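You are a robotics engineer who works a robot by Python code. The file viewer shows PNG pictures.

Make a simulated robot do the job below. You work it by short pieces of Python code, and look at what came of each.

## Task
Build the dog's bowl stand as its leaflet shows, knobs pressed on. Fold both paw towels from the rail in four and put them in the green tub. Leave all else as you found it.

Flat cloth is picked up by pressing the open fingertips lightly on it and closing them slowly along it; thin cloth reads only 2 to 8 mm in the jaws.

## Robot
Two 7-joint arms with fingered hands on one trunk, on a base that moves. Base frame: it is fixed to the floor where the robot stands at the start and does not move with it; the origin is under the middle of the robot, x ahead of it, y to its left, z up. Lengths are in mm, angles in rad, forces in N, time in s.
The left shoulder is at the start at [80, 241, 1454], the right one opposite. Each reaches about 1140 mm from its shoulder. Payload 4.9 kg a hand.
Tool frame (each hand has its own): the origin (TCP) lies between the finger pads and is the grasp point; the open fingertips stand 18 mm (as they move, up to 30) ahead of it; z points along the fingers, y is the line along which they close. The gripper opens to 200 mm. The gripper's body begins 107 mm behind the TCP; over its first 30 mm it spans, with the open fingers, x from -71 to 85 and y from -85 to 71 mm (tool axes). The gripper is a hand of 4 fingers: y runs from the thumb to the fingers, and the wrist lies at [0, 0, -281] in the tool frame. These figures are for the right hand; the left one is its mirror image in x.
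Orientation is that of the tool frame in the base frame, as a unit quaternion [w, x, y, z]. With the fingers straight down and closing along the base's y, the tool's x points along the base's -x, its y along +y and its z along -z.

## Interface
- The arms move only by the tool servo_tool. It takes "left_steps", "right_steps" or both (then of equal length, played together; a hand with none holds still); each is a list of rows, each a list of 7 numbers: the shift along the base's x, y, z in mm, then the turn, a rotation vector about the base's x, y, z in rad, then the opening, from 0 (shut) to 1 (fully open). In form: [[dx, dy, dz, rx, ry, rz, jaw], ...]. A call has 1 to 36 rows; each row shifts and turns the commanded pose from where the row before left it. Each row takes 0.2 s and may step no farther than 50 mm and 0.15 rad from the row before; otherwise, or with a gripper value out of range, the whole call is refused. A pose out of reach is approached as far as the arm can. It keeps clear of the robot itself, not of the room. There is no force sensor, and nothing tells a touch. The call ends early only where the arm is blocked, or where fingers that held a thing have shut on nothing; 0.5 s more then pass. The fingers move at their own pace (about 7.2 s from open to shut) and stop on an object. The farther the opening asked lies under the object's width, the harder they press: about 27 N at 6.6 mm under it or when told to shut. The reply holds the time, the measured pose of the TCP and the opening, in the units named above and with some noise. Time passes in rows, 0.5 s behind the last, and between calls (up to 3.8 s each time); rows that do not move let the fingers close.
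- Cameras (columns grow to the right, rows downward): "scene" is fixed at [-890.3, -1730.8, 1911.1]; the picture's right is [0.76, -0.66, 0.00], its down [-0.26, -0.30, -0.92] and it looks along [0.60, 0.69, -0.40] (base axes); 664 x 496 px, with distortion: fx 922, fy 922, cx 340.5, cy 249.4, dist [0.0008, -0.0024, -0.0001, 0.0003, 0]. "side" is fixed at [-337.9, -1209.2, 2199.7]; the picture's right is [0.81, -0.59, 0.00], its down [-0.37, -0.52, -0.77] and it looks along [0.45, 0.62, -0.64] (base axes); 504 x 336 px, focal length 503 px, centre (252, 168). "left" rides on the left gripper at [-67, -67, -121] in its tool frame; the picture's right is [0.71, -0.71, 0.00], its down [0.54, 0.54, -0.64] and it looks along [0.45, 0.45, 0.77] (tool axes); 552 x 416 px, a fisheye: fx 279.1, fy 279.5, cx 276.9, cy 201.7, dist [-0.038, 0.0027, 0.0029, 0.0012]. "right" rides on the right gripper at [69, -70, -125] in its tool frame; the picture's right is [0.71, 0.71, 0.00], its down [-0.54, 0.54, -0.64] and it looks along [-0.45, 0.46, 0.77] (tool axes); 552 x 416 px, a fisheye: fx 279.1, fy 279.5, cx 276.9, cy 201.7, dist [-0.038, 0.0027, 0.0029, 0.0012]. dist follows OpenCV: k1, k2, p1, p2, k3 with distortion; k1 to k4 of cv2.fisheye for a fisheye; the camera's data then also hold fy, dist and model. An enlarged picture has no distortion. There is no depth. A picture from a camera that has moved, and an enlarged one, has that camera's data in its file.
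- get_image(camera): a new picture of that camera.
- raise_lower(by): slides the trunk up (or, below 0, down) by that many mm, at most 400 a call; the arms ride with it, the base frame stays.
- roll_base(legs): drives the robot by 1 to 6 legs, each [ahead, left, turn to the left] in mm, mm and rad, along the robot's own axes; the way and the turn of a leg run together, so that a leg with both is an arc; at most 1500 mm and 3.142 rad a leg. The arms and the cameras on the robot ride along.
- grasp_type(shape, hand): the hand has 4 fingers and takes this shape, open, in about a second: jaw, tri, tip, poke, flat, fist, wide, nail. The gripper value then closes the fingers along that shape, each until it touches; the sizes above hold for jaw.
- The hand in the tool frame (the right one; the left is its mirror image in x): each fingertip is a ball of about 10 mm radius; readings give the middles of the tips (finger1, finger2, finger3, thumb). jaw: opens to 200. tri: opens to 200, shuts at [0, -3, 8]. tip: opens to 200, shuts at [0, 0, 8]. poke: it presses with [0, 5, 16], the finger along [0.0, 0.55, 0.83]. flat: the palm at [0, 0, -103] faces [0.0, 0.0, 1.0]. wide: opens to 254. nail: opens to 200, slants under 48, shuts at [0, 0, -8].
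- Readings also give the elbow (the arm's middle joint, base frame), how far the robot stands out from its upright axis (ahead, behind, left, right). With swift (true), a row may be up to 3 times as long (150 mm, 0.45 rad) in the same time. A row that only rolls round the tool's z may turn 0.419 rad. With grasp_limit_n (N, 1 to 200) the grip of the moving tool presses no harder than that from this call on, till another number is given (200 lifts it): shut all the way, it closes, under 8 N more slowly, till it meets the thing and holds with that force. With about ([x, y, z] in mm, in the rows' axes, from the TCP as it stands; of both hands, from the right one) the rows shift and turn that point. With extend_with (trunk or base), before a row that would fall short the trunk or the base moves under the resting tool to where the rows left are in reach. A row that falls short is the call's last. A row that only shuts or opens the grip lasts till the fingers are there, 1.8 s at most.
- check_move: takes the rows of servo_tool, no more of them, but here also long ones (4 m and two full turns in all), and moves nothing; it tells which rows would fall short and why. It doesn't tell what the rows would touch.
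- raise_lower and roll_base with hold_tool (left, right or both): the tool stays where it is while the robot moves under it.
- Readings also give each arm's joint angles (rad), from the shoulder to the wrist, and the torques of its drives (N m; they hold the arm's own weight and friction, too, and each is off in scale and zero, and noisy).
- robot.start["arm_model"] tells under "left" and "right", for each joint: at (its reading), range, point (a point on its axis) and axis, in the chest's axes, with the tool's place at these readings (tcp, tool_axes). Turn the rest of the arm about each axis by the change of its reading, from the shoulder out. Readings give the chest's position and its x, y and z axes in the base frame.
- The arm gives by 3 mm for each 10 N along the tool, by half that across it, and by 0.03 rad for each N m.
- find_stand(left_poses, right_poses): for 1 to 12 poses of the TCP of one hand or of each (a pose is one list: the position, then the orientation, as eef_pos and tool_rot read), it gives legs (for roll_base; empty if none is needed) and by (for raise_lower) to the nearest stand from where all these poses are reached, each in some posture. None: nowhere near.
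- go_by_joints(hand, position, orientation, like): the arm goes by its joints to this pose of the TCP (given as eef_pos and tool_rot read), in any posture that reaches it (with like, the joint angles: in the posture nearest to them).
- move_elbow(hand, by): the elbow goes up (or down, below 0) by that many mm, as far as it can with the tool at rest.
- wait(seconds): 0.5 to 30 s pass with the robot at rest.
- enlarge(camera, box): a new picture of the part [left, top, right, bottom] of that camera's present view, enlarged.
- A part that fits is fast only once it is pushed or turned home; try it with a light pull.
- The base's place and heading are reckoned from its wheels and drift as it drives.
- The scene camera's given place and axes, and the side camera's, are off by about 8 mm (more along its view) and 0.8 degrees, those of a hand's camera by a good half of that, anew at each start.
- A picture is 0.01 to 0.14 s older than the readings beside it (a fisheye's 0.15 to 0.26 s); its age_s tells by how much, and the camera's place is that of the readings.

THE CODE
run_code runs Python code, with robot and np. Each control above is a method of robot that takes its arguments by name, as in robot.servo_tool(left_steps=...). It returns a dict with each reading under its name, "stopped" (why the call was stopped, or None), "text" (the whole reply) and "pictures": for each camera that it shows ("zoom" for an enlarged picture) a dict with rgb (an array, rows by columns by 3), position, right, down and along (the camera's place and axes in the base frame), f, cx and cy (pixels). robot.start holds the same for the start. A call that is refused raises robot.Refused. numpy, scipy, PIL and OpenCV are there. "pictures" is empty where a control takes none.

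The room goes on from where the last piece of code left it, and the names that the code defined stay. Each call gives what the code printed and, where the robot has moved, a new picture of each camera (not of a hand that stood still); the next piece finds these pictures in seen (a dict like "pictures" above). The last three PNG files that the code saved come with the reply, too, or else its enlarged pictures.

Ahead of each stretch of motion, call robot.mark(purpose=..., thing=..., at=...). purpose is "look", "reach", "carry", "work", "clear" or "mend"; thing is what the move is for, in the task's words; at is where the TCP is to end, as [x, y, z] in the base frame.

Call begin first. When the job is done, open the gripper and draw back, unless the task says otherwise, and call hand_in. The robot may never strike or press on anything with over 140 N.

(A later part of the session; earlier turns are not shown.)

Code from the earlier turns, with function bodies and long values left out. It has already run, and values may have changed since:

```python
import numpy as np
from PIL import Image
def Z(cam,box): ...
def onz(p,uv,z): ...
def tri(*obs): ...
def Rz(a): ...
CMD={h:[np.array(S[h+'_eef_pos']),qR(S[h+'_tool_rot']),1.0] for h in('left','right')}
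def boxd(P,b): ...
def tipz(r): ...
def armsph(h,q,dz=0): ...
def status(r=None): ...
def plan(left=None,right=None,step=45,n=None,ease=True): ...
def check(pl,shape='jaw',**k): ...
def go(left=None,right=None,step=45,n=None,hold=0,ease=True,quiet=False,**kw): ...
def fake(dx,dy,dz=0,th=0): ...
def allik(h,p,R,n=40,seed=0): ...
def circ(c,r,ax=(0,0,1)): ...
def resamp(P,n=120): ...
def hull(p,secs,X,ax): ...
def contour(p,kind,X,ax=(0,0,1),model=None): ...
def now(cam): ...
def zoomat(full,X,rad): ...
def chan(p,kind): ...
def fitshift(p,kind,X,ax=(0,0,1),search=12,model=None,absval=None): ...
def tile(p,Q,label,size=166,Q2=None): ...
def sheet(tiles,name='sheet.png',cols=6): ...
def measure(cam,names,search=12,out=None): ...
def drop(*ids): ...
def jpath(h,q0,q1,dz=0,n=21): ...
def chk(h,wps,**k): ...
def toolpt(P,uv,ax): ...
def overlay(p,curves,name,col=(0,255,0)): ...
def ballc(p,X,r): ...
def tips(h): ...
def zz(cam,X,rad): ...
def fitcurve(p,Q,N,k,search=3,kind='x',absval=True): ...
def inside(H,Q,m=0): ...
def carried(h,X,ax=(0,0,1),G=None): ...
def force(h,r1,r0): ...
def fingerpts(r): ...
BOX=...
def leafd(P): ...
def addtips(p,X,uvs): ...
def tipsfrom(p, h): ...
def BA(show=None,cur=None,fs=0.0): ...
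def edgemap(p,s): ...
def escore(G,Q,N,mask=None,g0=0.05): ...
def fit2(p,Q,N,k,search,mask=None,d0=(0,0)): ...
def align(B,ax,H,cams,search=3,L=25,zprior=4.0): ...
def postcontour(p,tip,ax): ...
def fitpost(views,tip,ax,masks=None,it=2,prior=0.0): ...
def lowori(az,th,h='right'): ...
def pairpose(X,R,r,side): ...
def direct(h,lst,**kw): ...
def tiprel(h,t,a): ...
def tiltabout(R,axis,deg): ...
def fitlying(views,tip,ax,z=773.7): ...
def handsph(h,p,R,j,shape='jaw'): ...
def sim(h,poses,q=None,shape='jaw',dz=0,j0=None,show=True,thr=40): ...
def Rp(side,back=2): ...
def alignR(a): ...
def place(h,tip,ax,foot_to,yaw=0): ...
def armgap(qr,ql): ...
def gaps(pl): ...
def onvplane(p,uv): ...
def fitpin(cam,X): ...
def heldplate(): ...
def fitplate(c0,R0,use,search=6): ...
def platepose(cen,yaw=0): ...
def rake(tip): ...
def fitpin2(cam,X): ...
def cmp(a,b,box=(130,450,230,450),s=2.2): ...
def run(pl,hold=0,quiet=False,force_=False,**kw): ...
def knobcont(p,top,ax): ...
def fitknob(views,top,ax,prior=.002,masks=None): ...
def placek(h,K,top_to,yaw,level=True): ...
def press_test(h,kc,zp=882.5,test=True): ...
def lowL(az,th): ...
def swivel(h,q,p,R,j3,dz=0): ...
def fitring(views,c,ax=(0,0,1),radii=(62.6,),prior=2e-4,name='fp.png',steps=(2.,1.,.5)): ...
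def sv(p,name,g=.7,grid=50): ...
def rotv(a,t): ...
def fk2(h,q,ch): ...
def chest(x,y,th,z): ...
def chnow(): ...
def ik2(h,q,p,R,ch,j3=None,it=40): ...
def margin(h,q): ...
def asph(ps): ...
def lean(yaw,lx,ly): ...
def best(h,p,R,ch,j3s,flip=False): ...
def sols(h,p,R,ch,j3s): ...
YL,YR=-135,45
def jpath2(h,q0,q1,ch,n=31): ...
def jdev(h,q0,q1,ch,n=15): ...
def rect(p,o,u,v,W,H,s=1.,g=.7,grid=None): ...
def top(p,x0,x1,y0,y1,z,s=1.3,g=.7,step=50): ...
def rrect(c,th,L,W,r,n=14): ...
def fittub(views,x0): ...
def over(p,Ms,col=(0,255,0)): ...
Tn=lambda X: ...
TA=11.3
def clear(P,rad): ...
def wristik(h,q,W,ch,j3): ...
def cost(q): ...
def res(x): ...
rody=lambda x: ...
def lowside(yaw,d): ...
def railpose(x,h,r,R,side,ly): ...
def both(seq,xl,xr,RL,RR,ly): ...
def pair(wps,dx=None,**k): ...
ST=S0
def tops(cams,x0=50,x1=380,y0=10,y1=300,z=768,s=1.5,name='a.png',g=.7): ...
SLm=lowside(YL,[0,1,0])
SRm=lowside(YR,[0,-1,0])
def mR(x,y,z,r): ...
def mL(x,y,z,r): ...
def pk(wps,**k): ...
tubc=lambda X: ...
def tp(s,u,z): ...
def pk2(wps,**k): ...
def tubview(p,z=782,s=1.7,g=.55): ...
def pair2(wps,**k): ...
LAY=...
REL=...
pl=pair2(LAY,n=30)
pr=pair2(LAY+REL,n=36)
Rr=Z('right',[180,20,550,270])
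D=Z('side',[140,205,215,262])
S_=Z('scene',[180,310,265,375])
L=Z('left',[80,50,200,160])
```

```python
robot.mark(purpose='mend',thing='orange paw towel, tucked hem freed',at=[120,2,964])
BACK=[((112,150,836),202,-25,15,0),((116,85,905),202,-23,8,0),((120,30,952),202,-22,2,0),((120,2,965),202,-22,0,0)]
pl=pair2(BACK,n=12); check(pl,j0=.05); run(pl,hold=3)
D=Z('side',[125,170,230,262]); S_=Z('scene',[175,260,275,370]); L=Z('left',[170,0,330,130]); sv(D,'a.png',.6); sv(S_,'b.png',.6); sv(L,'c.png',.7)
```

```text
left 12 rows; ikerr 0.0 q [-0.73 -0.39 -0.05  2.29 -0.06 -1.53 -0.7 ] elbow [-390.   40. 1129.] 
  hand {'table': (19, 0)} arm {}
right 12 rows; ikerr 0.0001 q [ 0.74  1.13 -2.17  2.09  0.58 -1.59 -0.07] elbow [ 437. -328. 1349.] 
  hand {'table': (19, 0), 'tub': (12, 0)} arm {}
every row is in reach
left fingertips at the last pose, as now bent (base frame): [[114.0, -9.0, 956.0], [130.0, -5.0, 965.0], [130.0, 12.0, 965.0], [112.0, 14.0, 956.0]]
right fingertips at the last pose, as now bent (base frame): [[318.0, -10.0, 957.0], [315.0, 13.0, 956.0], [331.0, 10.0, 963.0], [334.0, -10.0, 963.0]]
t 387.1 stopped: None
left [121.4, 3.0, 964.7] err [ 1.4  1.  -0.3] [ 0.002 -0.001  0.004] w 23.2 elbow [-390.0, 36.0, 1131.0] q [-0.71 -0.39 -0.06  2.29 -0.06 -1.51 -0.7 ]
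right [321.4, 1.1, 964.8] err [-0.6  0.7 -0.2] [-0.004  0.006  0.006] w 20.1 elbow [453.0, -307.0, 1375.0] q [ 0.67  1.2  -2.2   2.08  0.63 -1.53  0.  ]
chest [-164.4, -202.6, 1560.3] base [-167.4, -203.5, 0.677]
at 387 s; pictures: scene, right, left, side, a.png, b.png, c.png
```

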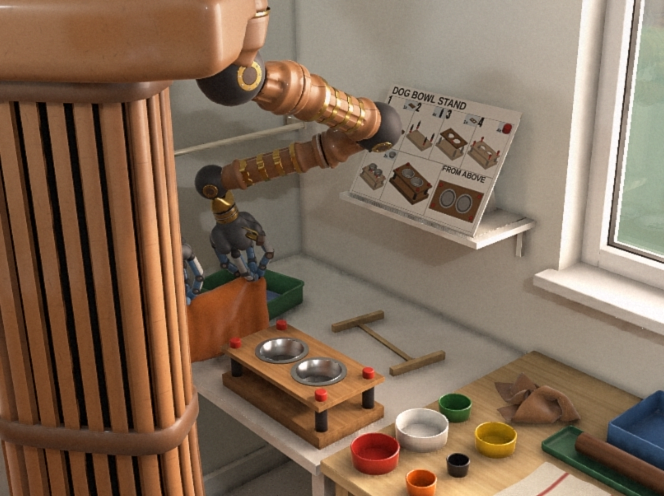

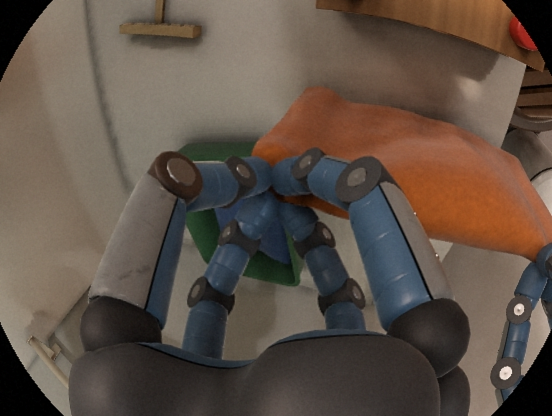

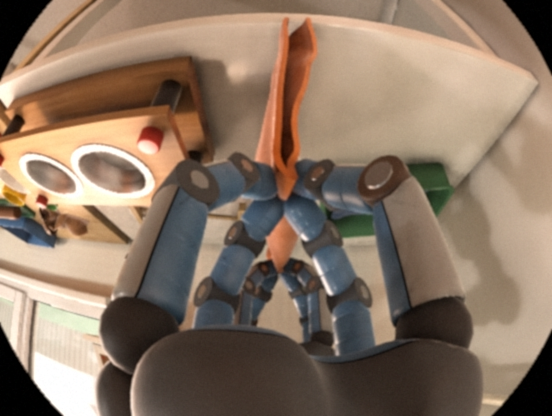

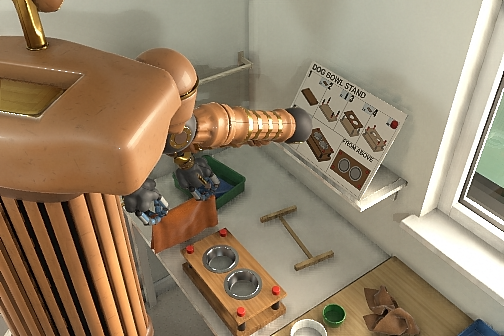

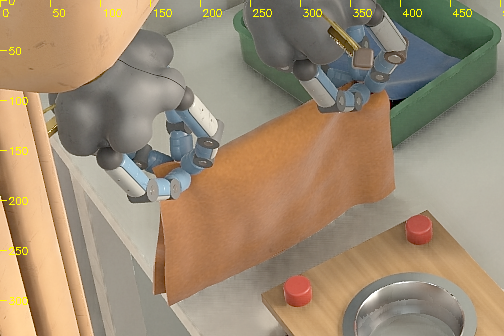

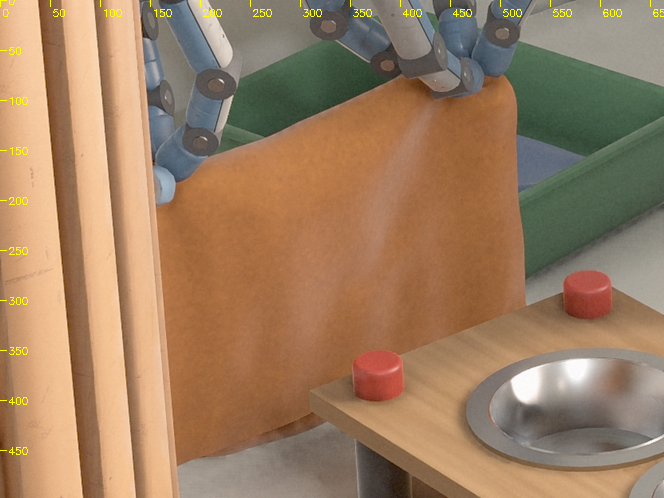

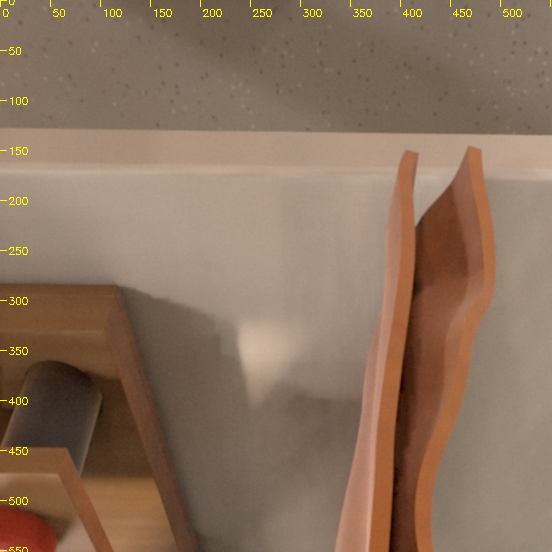

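```python
robot.mark(purpose='carry',thing='orange paw towel, laid doubled on the table',at=[108,204,795])
LAY2=[((120,25,957),202,-22,1,0),((119,62,945),202,-22,4,0),((117,100,915),202,-23,8,0),((115,124,888),202,-23,11,0)]
pl=pair2(LAY2,n=9); run(pl,hold=1,quiet=True)
D=Z('side',[135,195,220,262]); S_=Z('scene',[180,300,270,375]); L=Z('left',[110,10,310,160]); sv(D,'a.png',.6); sv(S_,'b.png',.6); sv(L,'c.png',.7)
```

```text
at 390 s; pictures: scene, right, left, side, a.png, b.png, c.png
```

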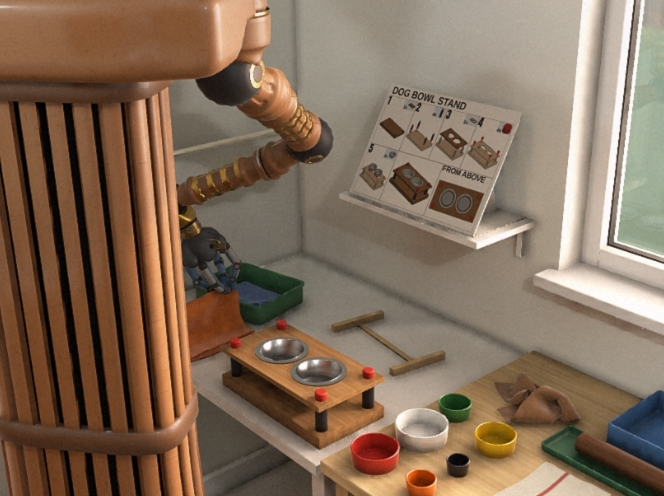

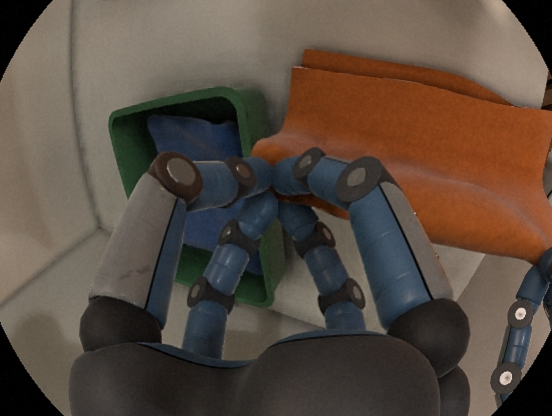

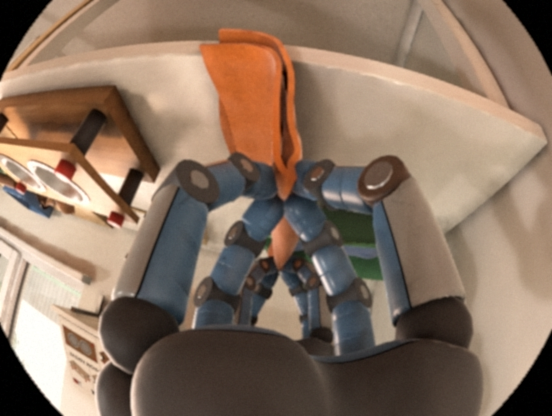

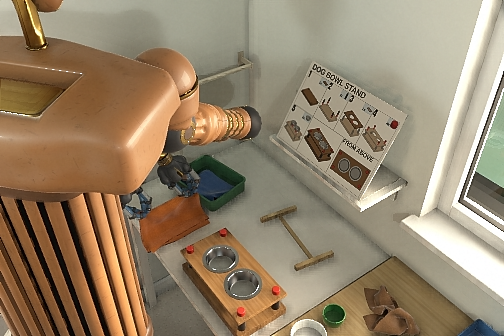

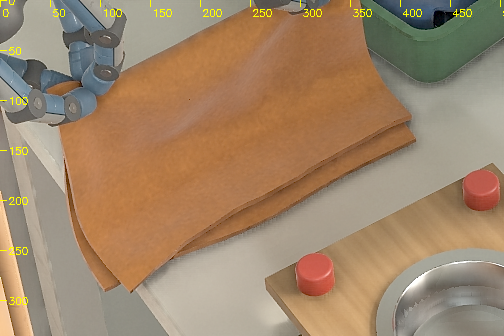

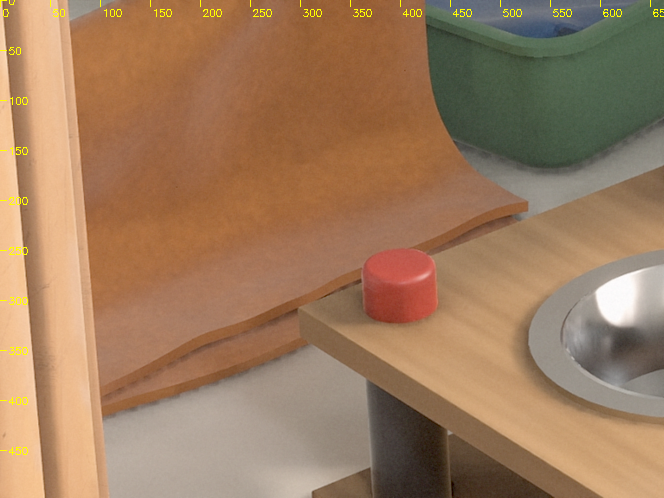

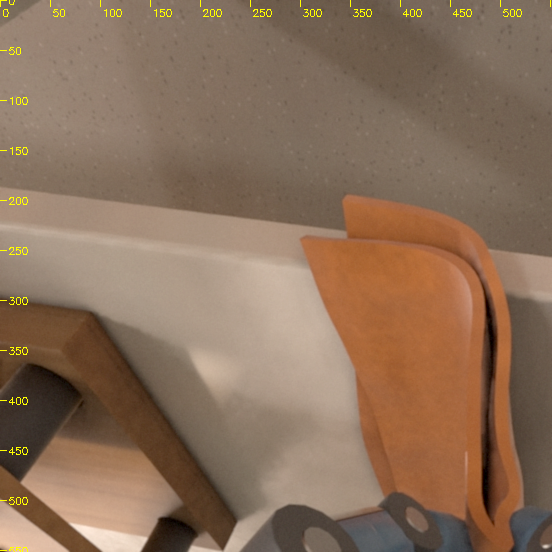

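```python
LAY3=[((113,150,856),202,-24,14,0),((110,183,816),202,-26,18,0),((108,210,795),202,-27,20,0)]
REL=[((106,215,797),202,-27,19,.12),((102,221,803),202,-27,17,.2),((100,226,819),202,-26,14,.24),((102,226,843),202,-24,12,.3)]
pl=pair2(LAY3,n=8); check(pl,j0=.05); run(pl,quiet=True)
robot.mark(purpose='clear',thing='orange paw towel',at=[102,226,843])
pl=pair2(REL,n=5,ease=False); check(pl,j0=.05); run(pl,hold=1)
tops(['left','right','side'],y0=0,y1=290,s=1.35,z=768)
D=Z('side',[125,190,220,262]); sv(D,'b.png',.6)
```

```text
left 8 rows; ikerr 0.0 q [-0.54 -0.26  0.51  1.69  0.69 -1.3  -1.46] elbow [-342.   44. 1118.] 
  hand {'table': (12, 7)} arm {'wally': (71, 7)}
right 8 rows; ikerr 0.0 q [-0.26  0.95 -1.88  0.71  0.96 -1.39 -0.46] elbow [ 221.  -29. 1291.] 
  hand {'table': (12, 7), 'tub': (8, 7)} arm {'wally': (73, 7)}
every row is in reach
left fingertips at the last pose, as now bent (base frame): [[103.0, 197.0, 790.0], [118.0, 204.0, 798.0], [117.0, 220.0, 792.0], [101.0, 219.0, 782.0]]
right fingertips at the last pose, as now bent (base frame): [[306.0, 197.0, 791.0], [304.0, 217.0, 781.0], [318.0, 218.0, 790.0], [323.0, 198.0, 798.0]]
left 5 rows; ikerr 0.0 q [-0.55 -0.29  0.49  1.87  0.54 -1.38 -1.36] elbow [-356.   43. 1120.] 
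  hand {'table': (12, 0)} arm {'wally': (71, 0)}
right 5 rows; ikerr 0.0 q [-0.06  1.02 -1.89  1.06  0.88 -1.42 -0.32] elbow [ 292.  -60. 1314.] 
  hand {'table': (12, 0), 'tub': (7, 1)} arm {'wally': (72, 0), 'rod': (66, 4)}
every row is in reach
left fingertips at the last pose, as now bent (base frame): [[96.0, 214.0, 837.0], [112.0, 219.0, 845.0], [111.0, 236.0, 841.0], [95.0, 236.0, 831.0]]
right fingertips at the last pose, as now bent (base frame): [[300.0, 213.0, 837.0], [297.0, 235.0, 832.0], [313.0, 234.0, 839.0], [317.0, 214.0, 844.0]]
t 394.9 stopped: None
left [102.4, 227.2, 842.5] err [ 0.4  1.2 -0.5] [0.001 0.    0.002] w 59.2 elbow [-353.0, 40.0, 1122.0] q [-0.55 -0.3   0.48  1.87  0.54 -1.37 -1.37]
right [304.0, 225.3, 841.8] err [ 0.   0.9 -1.2] [-0.001 -0.     0.001] w 58.9 elbow [293.0, -61.0, 1313.0] q [-0.07  1.02 -1.89  1.04  0.88 -1.42 -0.31]
chest [-165.1, -199.9, 1560.1] base [-167.4, -203.5, 0.677]
at 395 s; pictures: scene, right, left, side, a.png, b.png
```

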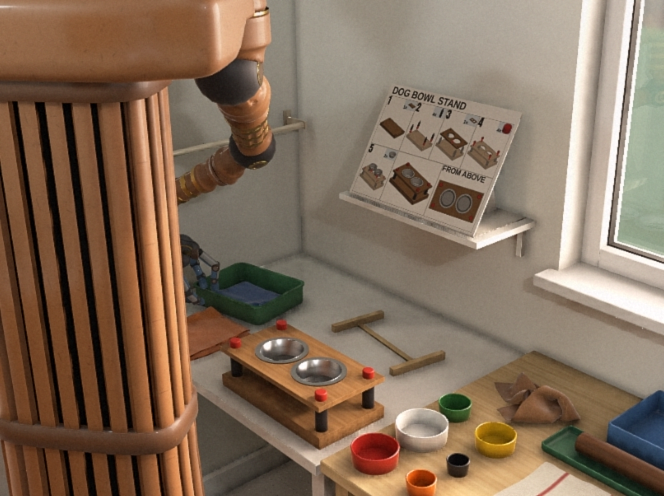

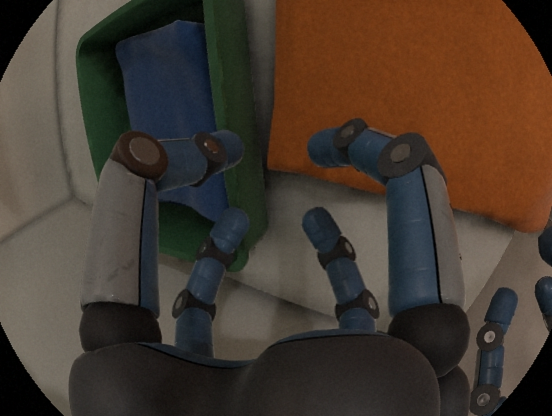

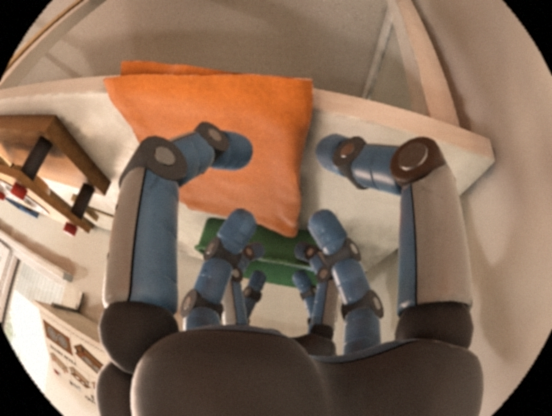

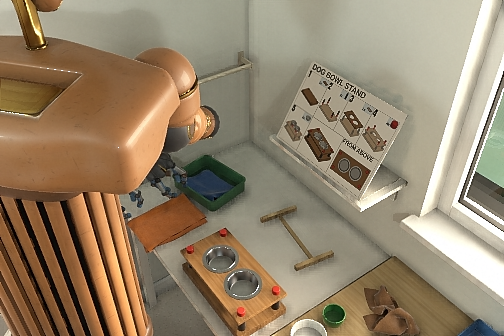

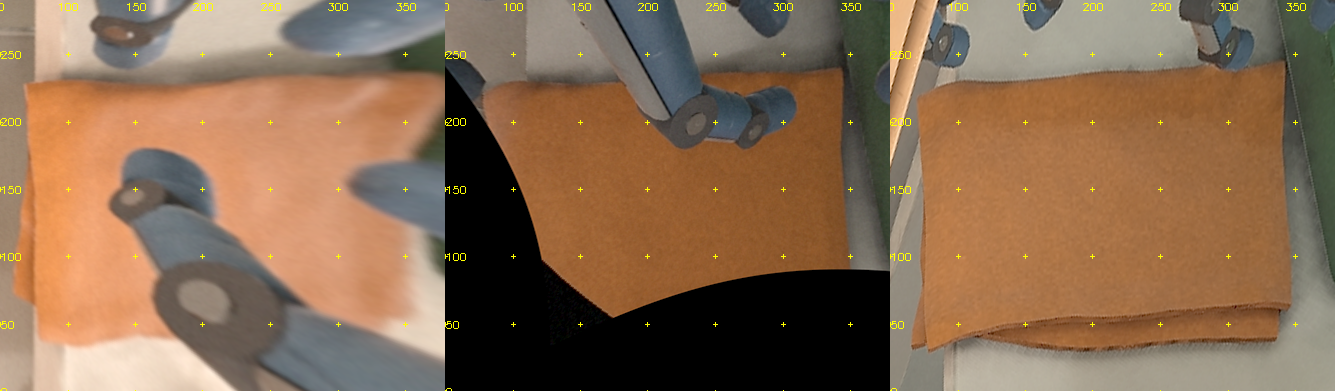

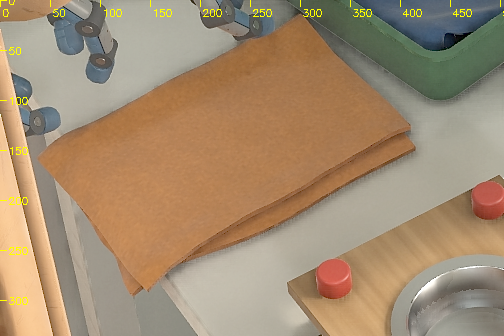

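```python
FL_=now('left'); FR_=now('right'); La=Z('left',[95,45,175,125]); Lb=Z('left',[270,55,340,120]); S_=Z('scene',[180,295,270,365])
Image.fromarray(np.hstack([sv(La,None),sv(Lb,None)])).save('a.png'); sv(S_,'b.png',.6)
```

```text
at 395 s; pictures: a.png, b.png
```

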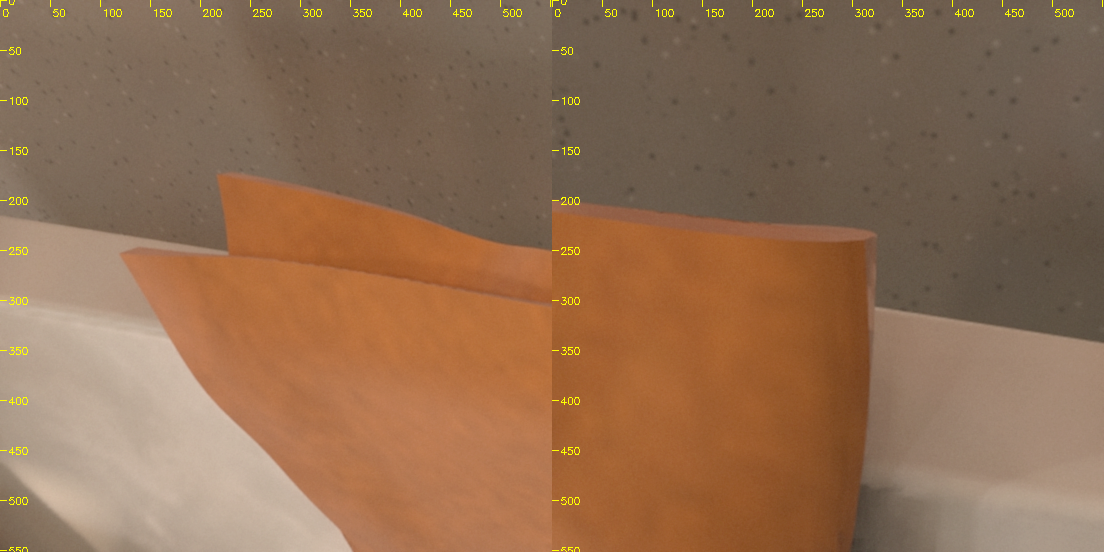

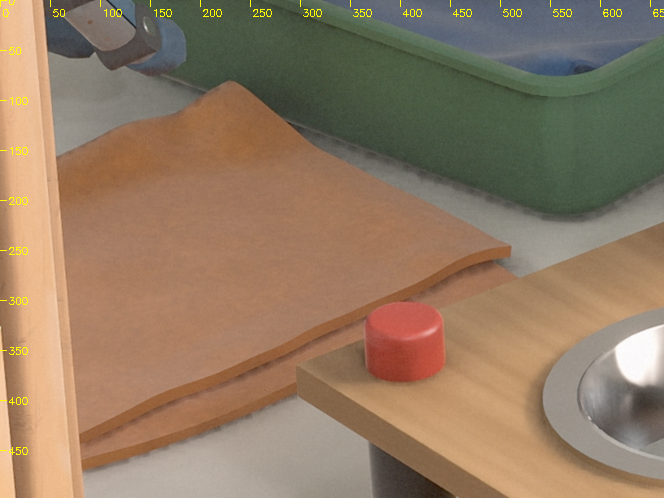

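```python
print('TN',tri((La,(122,252)),(D,(150,291)))); print('BN',tri((La,(218,174)),(D,(134,293))))
print('fold near',tri((Lb,(323,236)),(D,(39,155))))
print('fold far',tri((FR_,(268,168)),(D,(301,17)),(S_,(232,82))))
print('TF',tri((D,(410,126)),(S_,(511,250))),onz(D,(410,126),770).round(),'BF',onz(D,(414,148),762).round())
print('top hem',[onz(D,uv,770).round() for uv in((200,246),(250,213),(300,185),(350,157))],'bottom hem',[onz(D,uv,762).round() for uv in((200,256),(250,238),(300,212),(350,183))])
print('fold',[onz(FR_,uv,772).round() for uv in((300,173),(370,194),(470,212),(520,230))])
```

```text
TN (array([ 82.355,  32.964, 762.932]), [1.1, 1.1])
BN (array([ 74.544,  51.038, 748.05 ]), [0.3, 0.3])
fold near (array([ 75.842, 228.851, 758.713]), [0.0, 0.0])
fold far (array([337.96 , 233.923, 777.155]), [1.4, 2.7, 1.5])
TF (array([346.546,  63.405, 767.8  ]), [0.4, 0.4]) [345.  62. 770.] BF [338.  44. 762.]
top hem [array([134.,  45., 770.]), array([185.,  54., 770.]), array([234.,  57., 770.]), array([285.,  60., 770.])] bottom hem [array([132.,  43., 762.]), array([174.,  36., 762.]), array([222.,  37., 762.]), array([272.,  41., 762.])]
fold [array([312., 235., 772.]), array([251., 237., 772.]), array([164., 227., 772.]), array([107., 228., 772.])]
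at 395 s; pictures: none, as the robot has not moved
```

```python
def gaps2(pl,show=True):
    q={h:np.array(ST[h+'_joint angles']) for h in('left','right')}; n=len(next(iter(pl.values()))[1]); out=[]; ch=chnow()
    for i in range(n):
        S={}
        for h in q:
            p,R,j=pl[h][1][i] if h in pl else CMD[h]
            q[h],e=ik2(h,q[h],p,R,ch); a,ra=asph(fk2(h,q[h],ch)[2]); b,rb=handsph(h,p,R,max(j,.08)); S[h]=(np.vstack([a,b]),np.r_[ra,rb])
        (A,ra),(B,rb)=S['left'],S['right']; out.append(round((np.linalg.norm(A[:,None]-B[None],axis=2)-ra[:,None]-rb[None]).min()))
    print('gap',out)
HD=1.5; Rh=Rz(HD); PM=np.array([205.5,213.]); PH=np.array([209.3,65.5])
def mm2(z,r,ll,j,up=0):
    RL_=Rh@lean(YL,0,ll); RR_=Rh@lean(YR,0,-ll)
    return (pairpose([*(PM+[0,up]),z],RL_,r,SLm),RL_,j),(pairpose([*(PH-[0,up]),z],RR_,r,SRm),RR_,j)
a,b=mm2(797,47,27,.37,8)
pl=plan(left=[((125,238,850),lean(YL,-16,16),.37),((170,225,842),lean(YL,-6,24),.37),a],right=[((300,150,860),lean(YR,-16,-4),.37),((262,85,850),lean(YR,-7,-20),.37),b],n=11)
check(pl); gaps2(pl)
```

```text
left 11 rows; ikerr 0.0002 q [-0.57  0.23  0.58  1.33  0.26 -1.8  -1.39] elbow [-127.   73. 1132.] 
  hand {'wally': (31, 6), 'table': (26, 10)} arm {'wally': (29, 6), 'rod': (48, 5)}
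right 11 rows; ikerr 0.0001 q [ 0.96  0.83 -2.32  1.82  0.35 -0.82 -0.24] elbow [ 350. -398. 1240.] 
  hand {'table': (26, 10), 'top': (25, 10), 'tub': (19, 0)} arm {'rod': (71, 0)}
every row is in reach
left fingertips at the last pose, as now bent (base frame): [[180.0, 167.0, 824.0], [236.0, 168.0, 824.0], [234.0, 218.0, 799.0], [178.0, 217.0, 799.0]]
right fingertips at the last pose, as now bent (base frame): [[181.0, 63.0, 799.0], [179.0, 112.0, 824.0], [236.0, 114.0, 824.0], [236.0, 64.0, 799.0]]
gap [58, 59, 47, 36, 28, 28, 40, 42, 42, 28, 23]
at 395 s; pictures: scene, side
```

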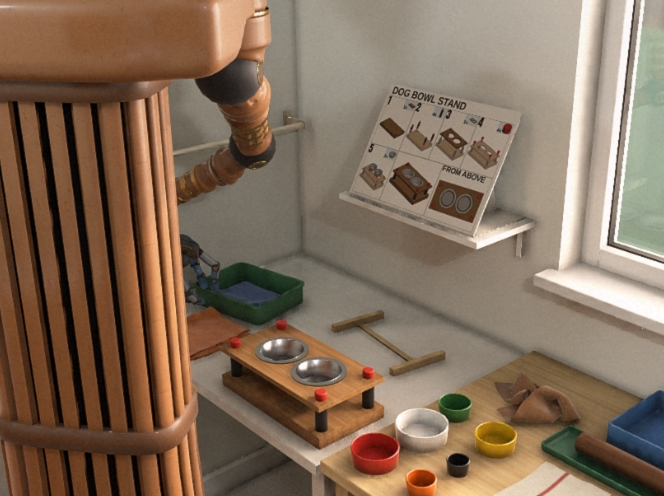

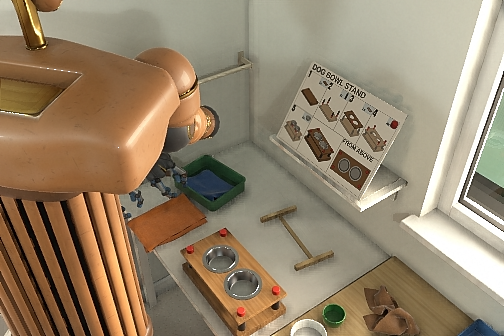

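```python
robot.mark(purpose='reach',thing='orange paw towel, middles of its long edges',at=mm2(775,47,27,.37)[1][0].tolist())
run(pl,quiet=True); r0=dict(ST)
W=[mm2(787,47,27,.37,3),mm2(780,47,27,.37,.5),mm2(776.5,47,27,.37),mm2(774.8,47,27,.37)]
pl={**direct('left',[w[0] for w in W]),**direct('right',[w[1] for w in W])}; gaps2(pl); run(pl,hold=1)
for h in('left','right'): print(h,force(h,ST,r0).round(1),tips(h).round(1).tolist())
L=Z('left',[190,70,420,280]); Rr=Z('right',[170,60,390,230]); Image.fromarray(np.hstack([sv(L,None,.7),sv(Rr,None,.6)])).save('b.png')
```

```text
gap [13, 8, 7, 7]
t 399.8 stopped: None
left [207.1, 188.5, 797.8] err [0.9 1.5 0.8] [ 0.008  0.    -0.   ] w 73.2 elbow [-127.0, 72.0, 1131.0] q [-0.55  0.22  0.53  1.28  0.26 -1.74 -1.39]
right [208.3, 91.9, 797.7] err [-0.3  0.4  0.7] [0.002 0.001 0.003] w 73.2 elbow [376.0, -356.0, 1256.0] q [ 0.81  0.89 -2.35  1.74  0.32 -0.74 -0.05]
chest [-163.7, -202.8, 1559.5] base [-167.4, -203.5, 0.677]
left [ 0.3 -0.4  3.2] [[175.6, 155.7, 805.1], [240.3, 156.2, 805.1], [238.6, 214.4, 775.8], [174.1, 212.6, 775.6]]
right [-0.4 -2.3  4.5] [[176.4, 65.4, 775.5], [174.9, 123.3, 804.8], [241.0, 126.6, 805.1], [241.3, 66.9, 775.2]]
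at 400 s; pictures: scene, right, left, side, b.png
```

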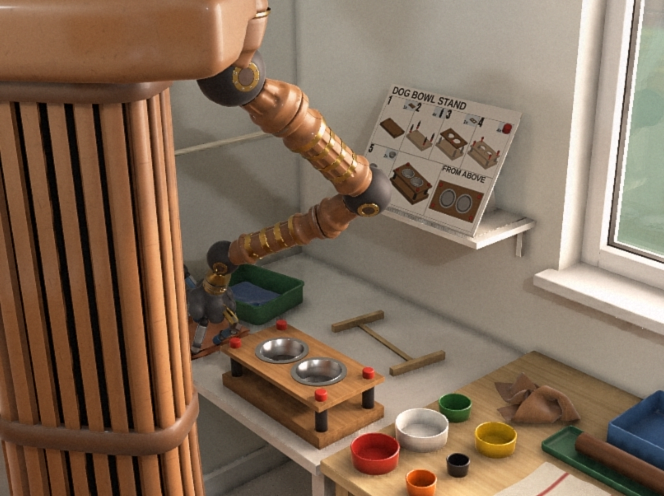

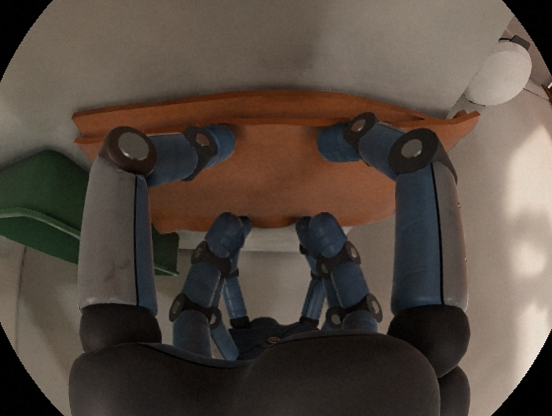

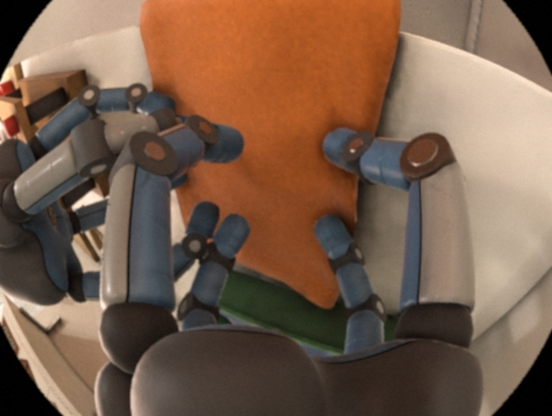

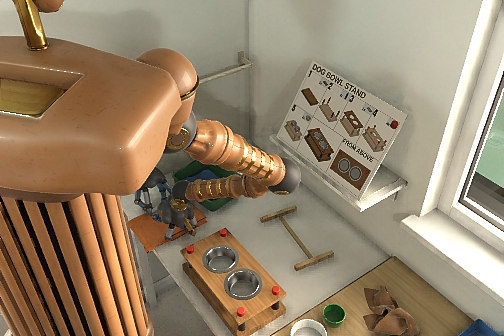

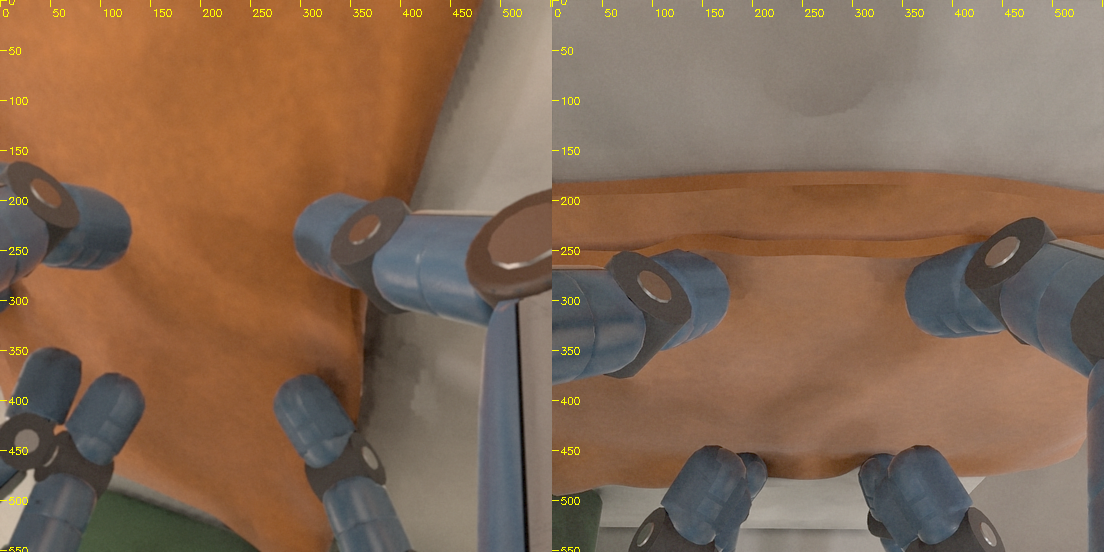

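```python
rs=[44.5,41.5,38.5,35,31.5,28,24.5,22,20,19]; js=[.345,.315,.285,.25,.215,.18,.145,.10,.05,0]; zs_=[774.2,774,773.9,773.8,773.7,773.5,773.2,772.9,772.7,772.6]
Lw=[];Rw=[]
for i,(r_,j,z) in enumerate(zip(rs,js,zs_)):
    t=min(1,(i+1)/8); Lw.append(mm2(z,r_,27-13*t,j)[0]); Rw.append(mm2(z,r_,27-11*t,j)[1])
pl={**direct('left',Lw),**direct('right',Rw)}; gaps2(pl); run(pl,hold=4)
for h in('left','right'): print(h,ST[h+'_fingertips'],tips(h).round(1).tolist())
L=Z('left',[190,70,420,280]); Rr=Z('right',[170,60,390,230]); Image.fromarray(np.hstack([sv(L,None,.7),sv(Rr,None,.6)])).save('b.png')
tops(['left','right','side'],y0=0,y1=290,s=1.35,z=767)
```

```text
gap [9, 13, 15, 18, 22, 25, 29, 33, 37, 38]
t 403.3 stopped: None
left [206.8, 203.2, 784.6] err [1.  1.3 1. ] [ 0.001 -0.     0.   ] w 32.5 elbow [-150.0, 60.0, 1124.0] q [-0.6   0.16  0.48  1.37  0.14 -1.63 -1.3 ]
right [209.4, 76.7, 784.0] err [0.4 0.5 0. ] [ 0.003 -0.002  0.002] w 37.2 elbow [388.0, -309.0, 1271.0] q [ 0.67  0.93 -2.31  1.7   0.52 -0.87 -0.09]
chest [-163.6, -202.2, 1559.4] base [-167.4, -203.5, 0.677]
left [[-15.9, -0.4, 2.7], [0.2, 17.2, 2.7], [17.7, 2.5, 3.9], [-0.2, -19.9, 4.2]] [[195.6, 191.6, 784.6], [219.4, 191.2, 784.9], [220.8, 213.1, 778.2], [192.3, 215.3, 777.2]]
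right [[19.3, 1.1, 4.2], [-0.2, 18.0, 3.1], [-17.9, 0.2, 3.1], [-0.3, -21.9, 4.3]] [[195.3, 65.1, 776.4], [196.4, 89.6, 784.6], [221.5, 90.2, 784.6], [225.5, 63.7, 775.7]]
at 403 s; pictures: scene, right, left, side, b.png, a.png
```

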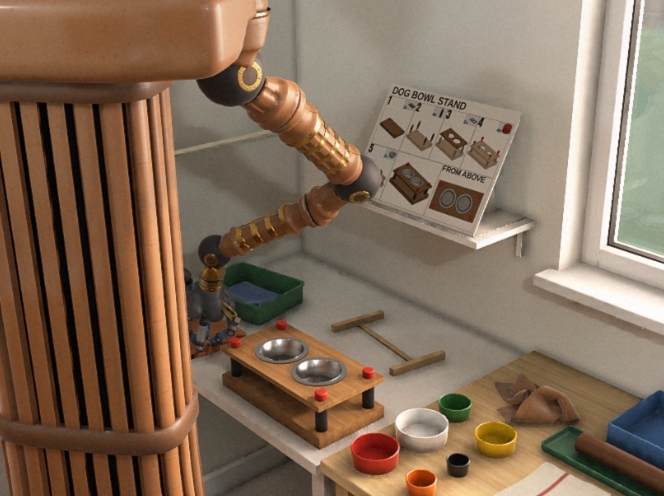

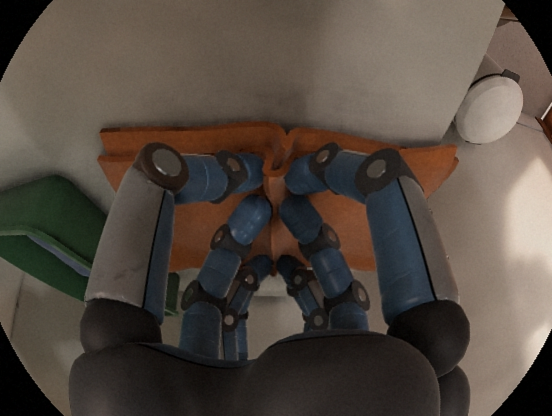

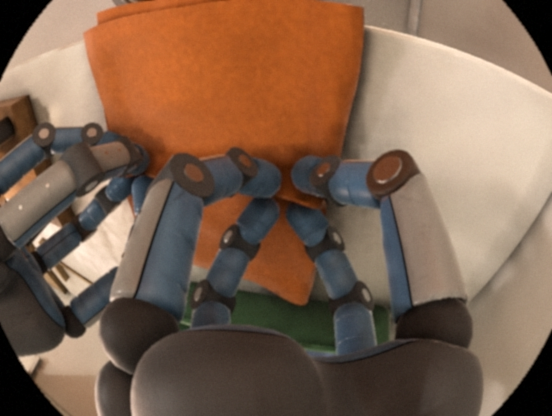

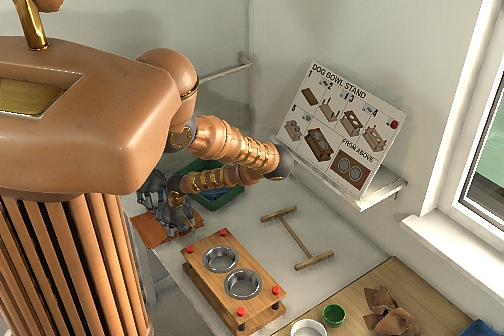

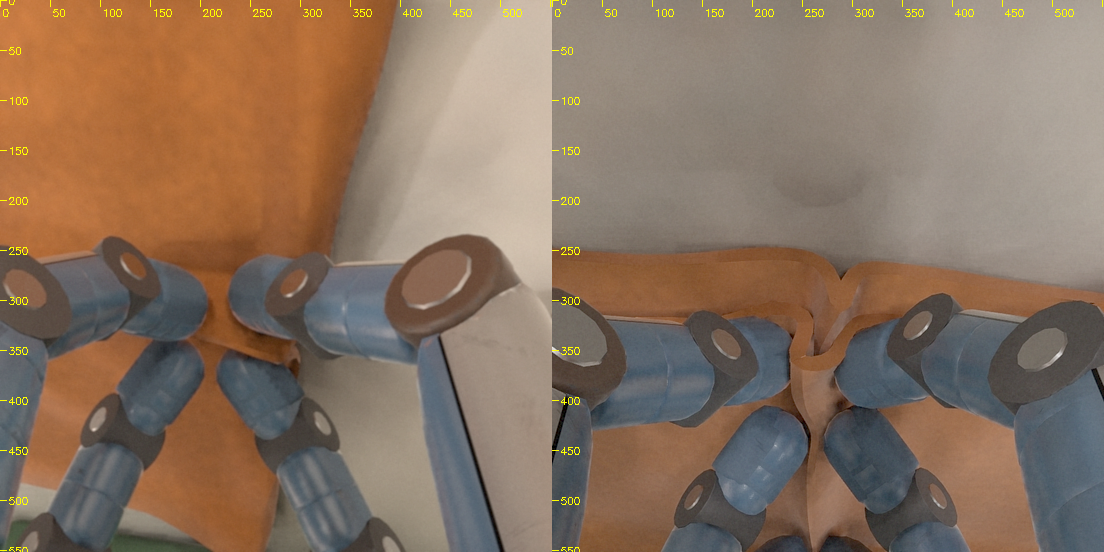

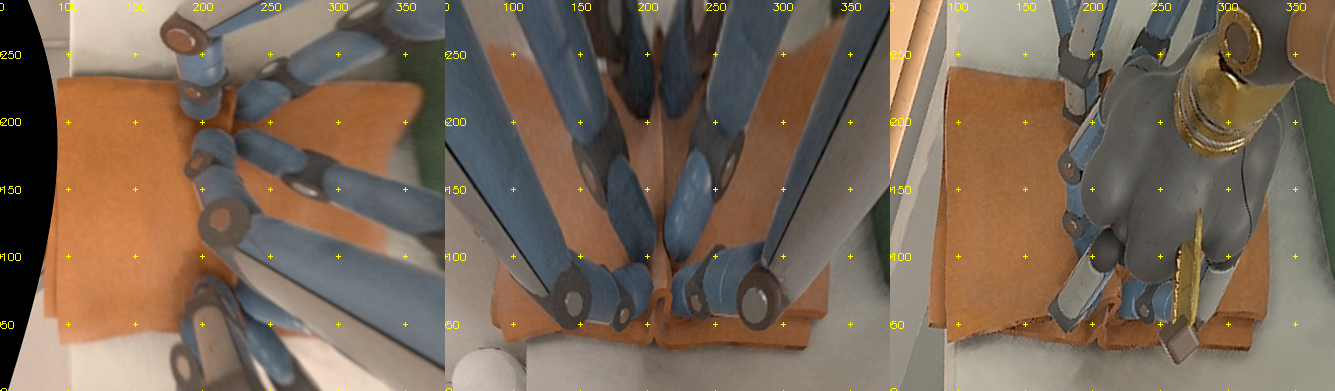

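```python
pl_,pr_=CMD['left'][0].copy(),CMD['right'][0].copy(); dd=pl_-pr_; SP=np.linalg.norm(dd[:2])+3; H0=np.degrees(np.arctan2(dd[1],dd[0]))-90; M0=(pl_+pr_)/2; print(SP,H0,M0)
robot.mark(purpose='work',thing='fold the orange paw towel in four',at=(M0+[60,40,165]).tolist())
pl=pk([(M0+[0,0,40],H0,0,14,-16,0)],n=6); run(pl,hold=1,quiet=True)
for h in('left','right'): print(h,ST[h+'_fingertips'])
Rr=Z('right',[130,50,430,250]); D=Z('side',[125,190,220,262]); sv(Rr,'a.png',.6); sv(D,'b.png',.6)
```

```text
128.73888765484688 1.4715650920145436 [207.405 139.055 783.803]
left [[-14.2, -1.0, 3.8], [0.5, 15.4, 4.2], [14.5, 2.2, 4.1], [-0.1, -17.9, 5.8]]
right [[16.9, 2.5, 3.8], [0.7, 14.1, 2.7], [-15.2, 0.3, 3.7], [0.1, -18.1, 5.6]]
at 405 s; pictures: scene, right, left, side, a.png, b.png
```

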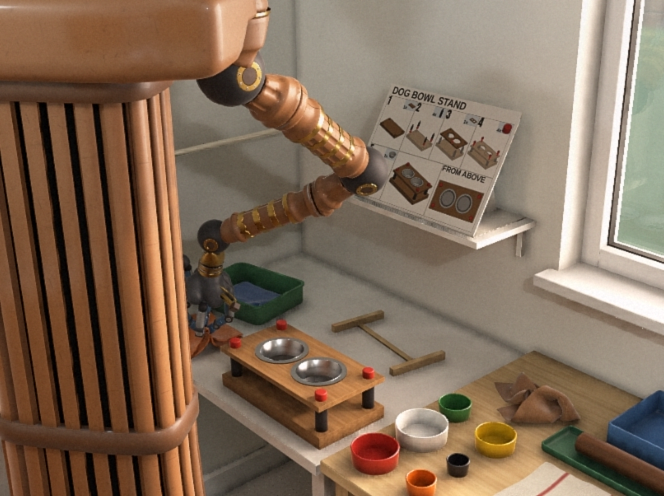

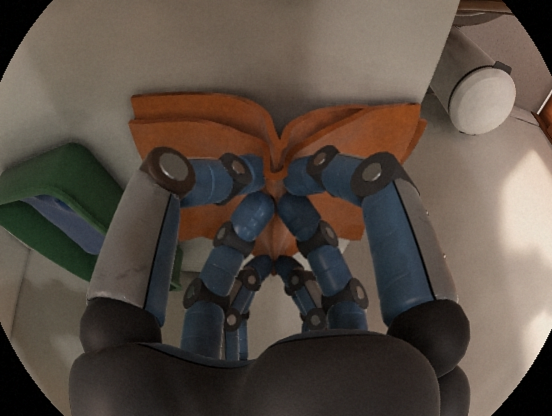

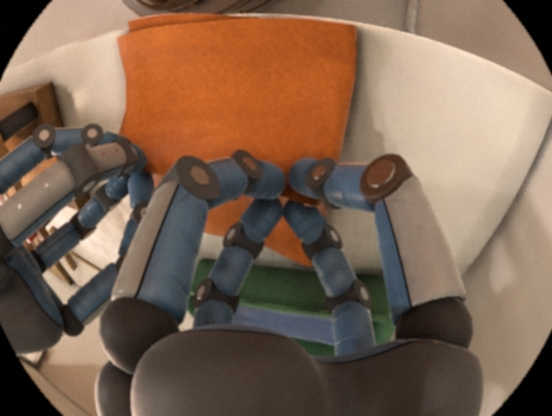

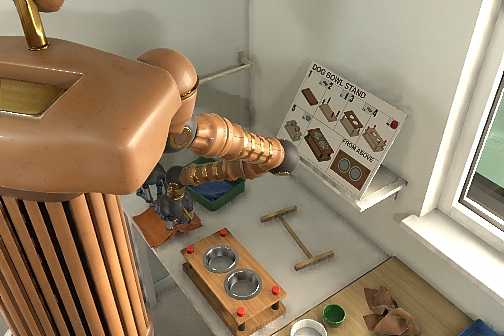

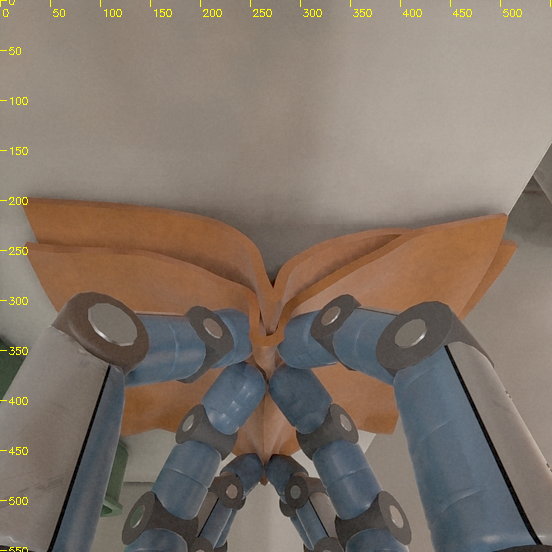

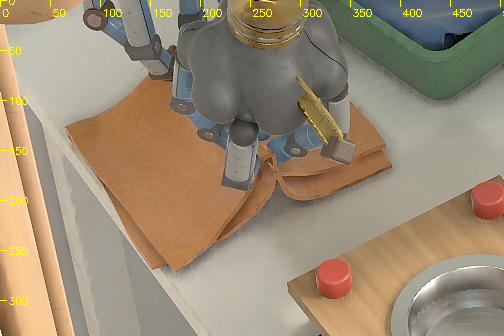

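```python
print(status())
print(SP,H0,TA,M0)
for c in ('scene','side','left','right'):
    r=robot.get_image(camera=c)
    p=r['pictures'][c]
    from PIL import Image
    Image.fromarray(p['rgb']).save(f'/tmp/n_{c}.png')
```

```text
t 405.2 stopped: None
left [207.0, 203.9, 823.3] err [ 1.2  0.5 -0.5] [-0.004  0.     0.002] w 25.7 elbow [-155.0, 60.0, 1123.0] q [-0.6   0.15  0.47  1.48  0.15 -1.73 -1.28]
right [209.2, 75.9, 822.9] err [ 0.1  1.2 -0.9] [0.005 0.001 0.003] w 28.8 elbow [402.0, -316.0, 1288.0] q [ 0.69  0.98 -2.29  1.81  0.55 -0.93 -0.08]
chest [-163.1, -201.9, 1559.4] base [-167.4, -203.5, 0.677]
None
128.73888765484688 1.4715650920145436 11.3 [207.405 139.055 783.803]
at 405 s; pictures: n_side.png, n_left.png, n_right.png
```

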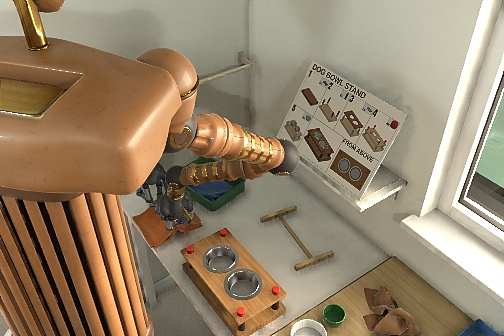

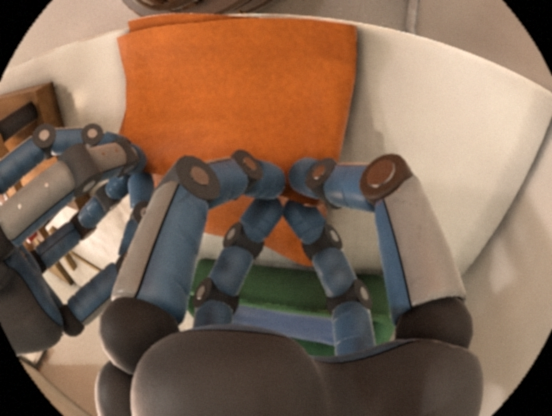

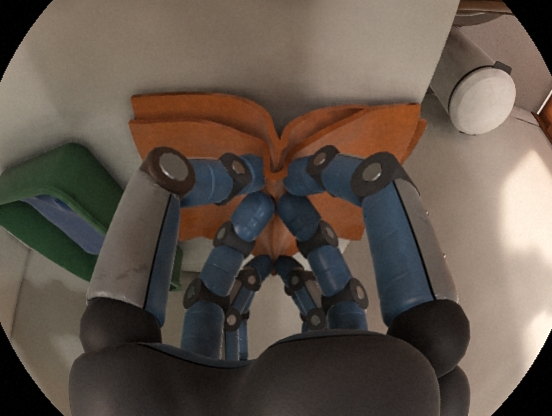

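```python
print(BOX)
up=[(M0+[0,0,90],H0+2,0,13,-16,0),(M0+[4,2,140],H0+5,-3,10,-16,0),(M0+[20,6,182],H0+8,-8,6,-15,0)]
pl=pk(up,n=9)
check(pl,j0=.05)
go=[(tp(-100,-20,968),TA,-22,2,-14,0),(tp(40,-8,968),TA,-42,0,-14,0),(tp(150,0,962),TA,-55,0,-14,0),(tp(172,0,940),TA,-57,0,-14,0)]
pl2=pk(up+go,n=30)
check(pl2,j0=.05)
print(tubc(M0))
```

```text
{'shelf': ([589, -486, 1100.5], [805, -13, 1117]), 'wallx': ([799, -2000, 0], [900, 2000, 3000]), 'wally': ([-2000, 404, 0], [900, 600, 3000]), 'table': ([92, -1200, 700], [800, 420, 760.0]), 'sill': ([752, -1500, 970], [810, -522, 1015]), 'bracket': ([775, -465, 1000], [805, -425, 1100]), 'plate': ([470, -362, 760.0], [670, -80, 780]), 'board': ([138, -464, 758.8], [329, -103, 790]), 'post1': ([288, -452, 758.8], [316, -424, 876]), 'post2': ([288, -147, 760], [316, -119, 882]), 'gbowl': ([378, -630, 760.0], [470, -537, 816]), 'rag': ([590, -800, 760.0], [720, -570, 835]), 'post3': ([152, -454, 760.0], [180, -425, 876]), 'post4': ([152, -146, 760], [180, -118, 882]), 'top': ([138, -470, 852], [330, -106, 868.5]), 'rod': ([130, 326, 1188], [770, 352, 1215])}
left 9 rows; ikerr 0.0001 q [-0.65  0.08  0.43  1.91  0.11 -1.88 -1.04] elbow [-183.   53. 1117.] 
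  hand {'rod': (33, 3)} arm {'rod': (30, 3)}
right 9 rows; ikerr 0.0002 q [ 0.63  1.26 -2.21  2.1   0.65 -1.11 -0.05] elbow [ 459. -286. 1399.] 
  hand {} arm {}
every row is in reach
left fingertips at the last pose, as now bent (base frame): [[209.0, 199.0, 961.0], [230.0, 201.0, 964.0], [229.0, 220.0, 962.0], [204.0, 220.0, 957.0]]
right fingertips at the last pose, as now bent (base frame): [[227.0, 71.0, 957.0], [225.0, 90.0, 963.0], [246.0, 95.0, 967.0], [253.0, 74.0, 959.0]]
left 30 rows; ikerr 0.0 q [-0.5   0.6   0.38  0.81  0.3  -0.45 -1.4 ] elbow [  19.  101. 1213.] 
  hand {'wally': (38, 29), 'rod': (32, 3)} arm {'rod': (30, 3)}
right 30 rows; ikerr 0.0 q [ 0.47  1.2  -2.25  1.3   0.   -0.99 -0.08] elbow [ 435. -227. 1372.] 
  hand {} arm {}
every row is in reach
left fingertips at the last pose, as now bent (base frame): [[615.0, 307.0, 928.0], [627.0, 308.0, 946.0], [623.0, 327.0, 947.0], [611.0, 328.0, 925.0]]
right fingertips at the last pose, as now bent (base frame): [[639.0, 180.0, 925.0], [632.0, 198.0, 930.0], [643.0, 202.0, 948.0], [655.0, 182.0, 946.0]]
[-262.  -29.  784.]
at 405 s; pictures: scene, side
```

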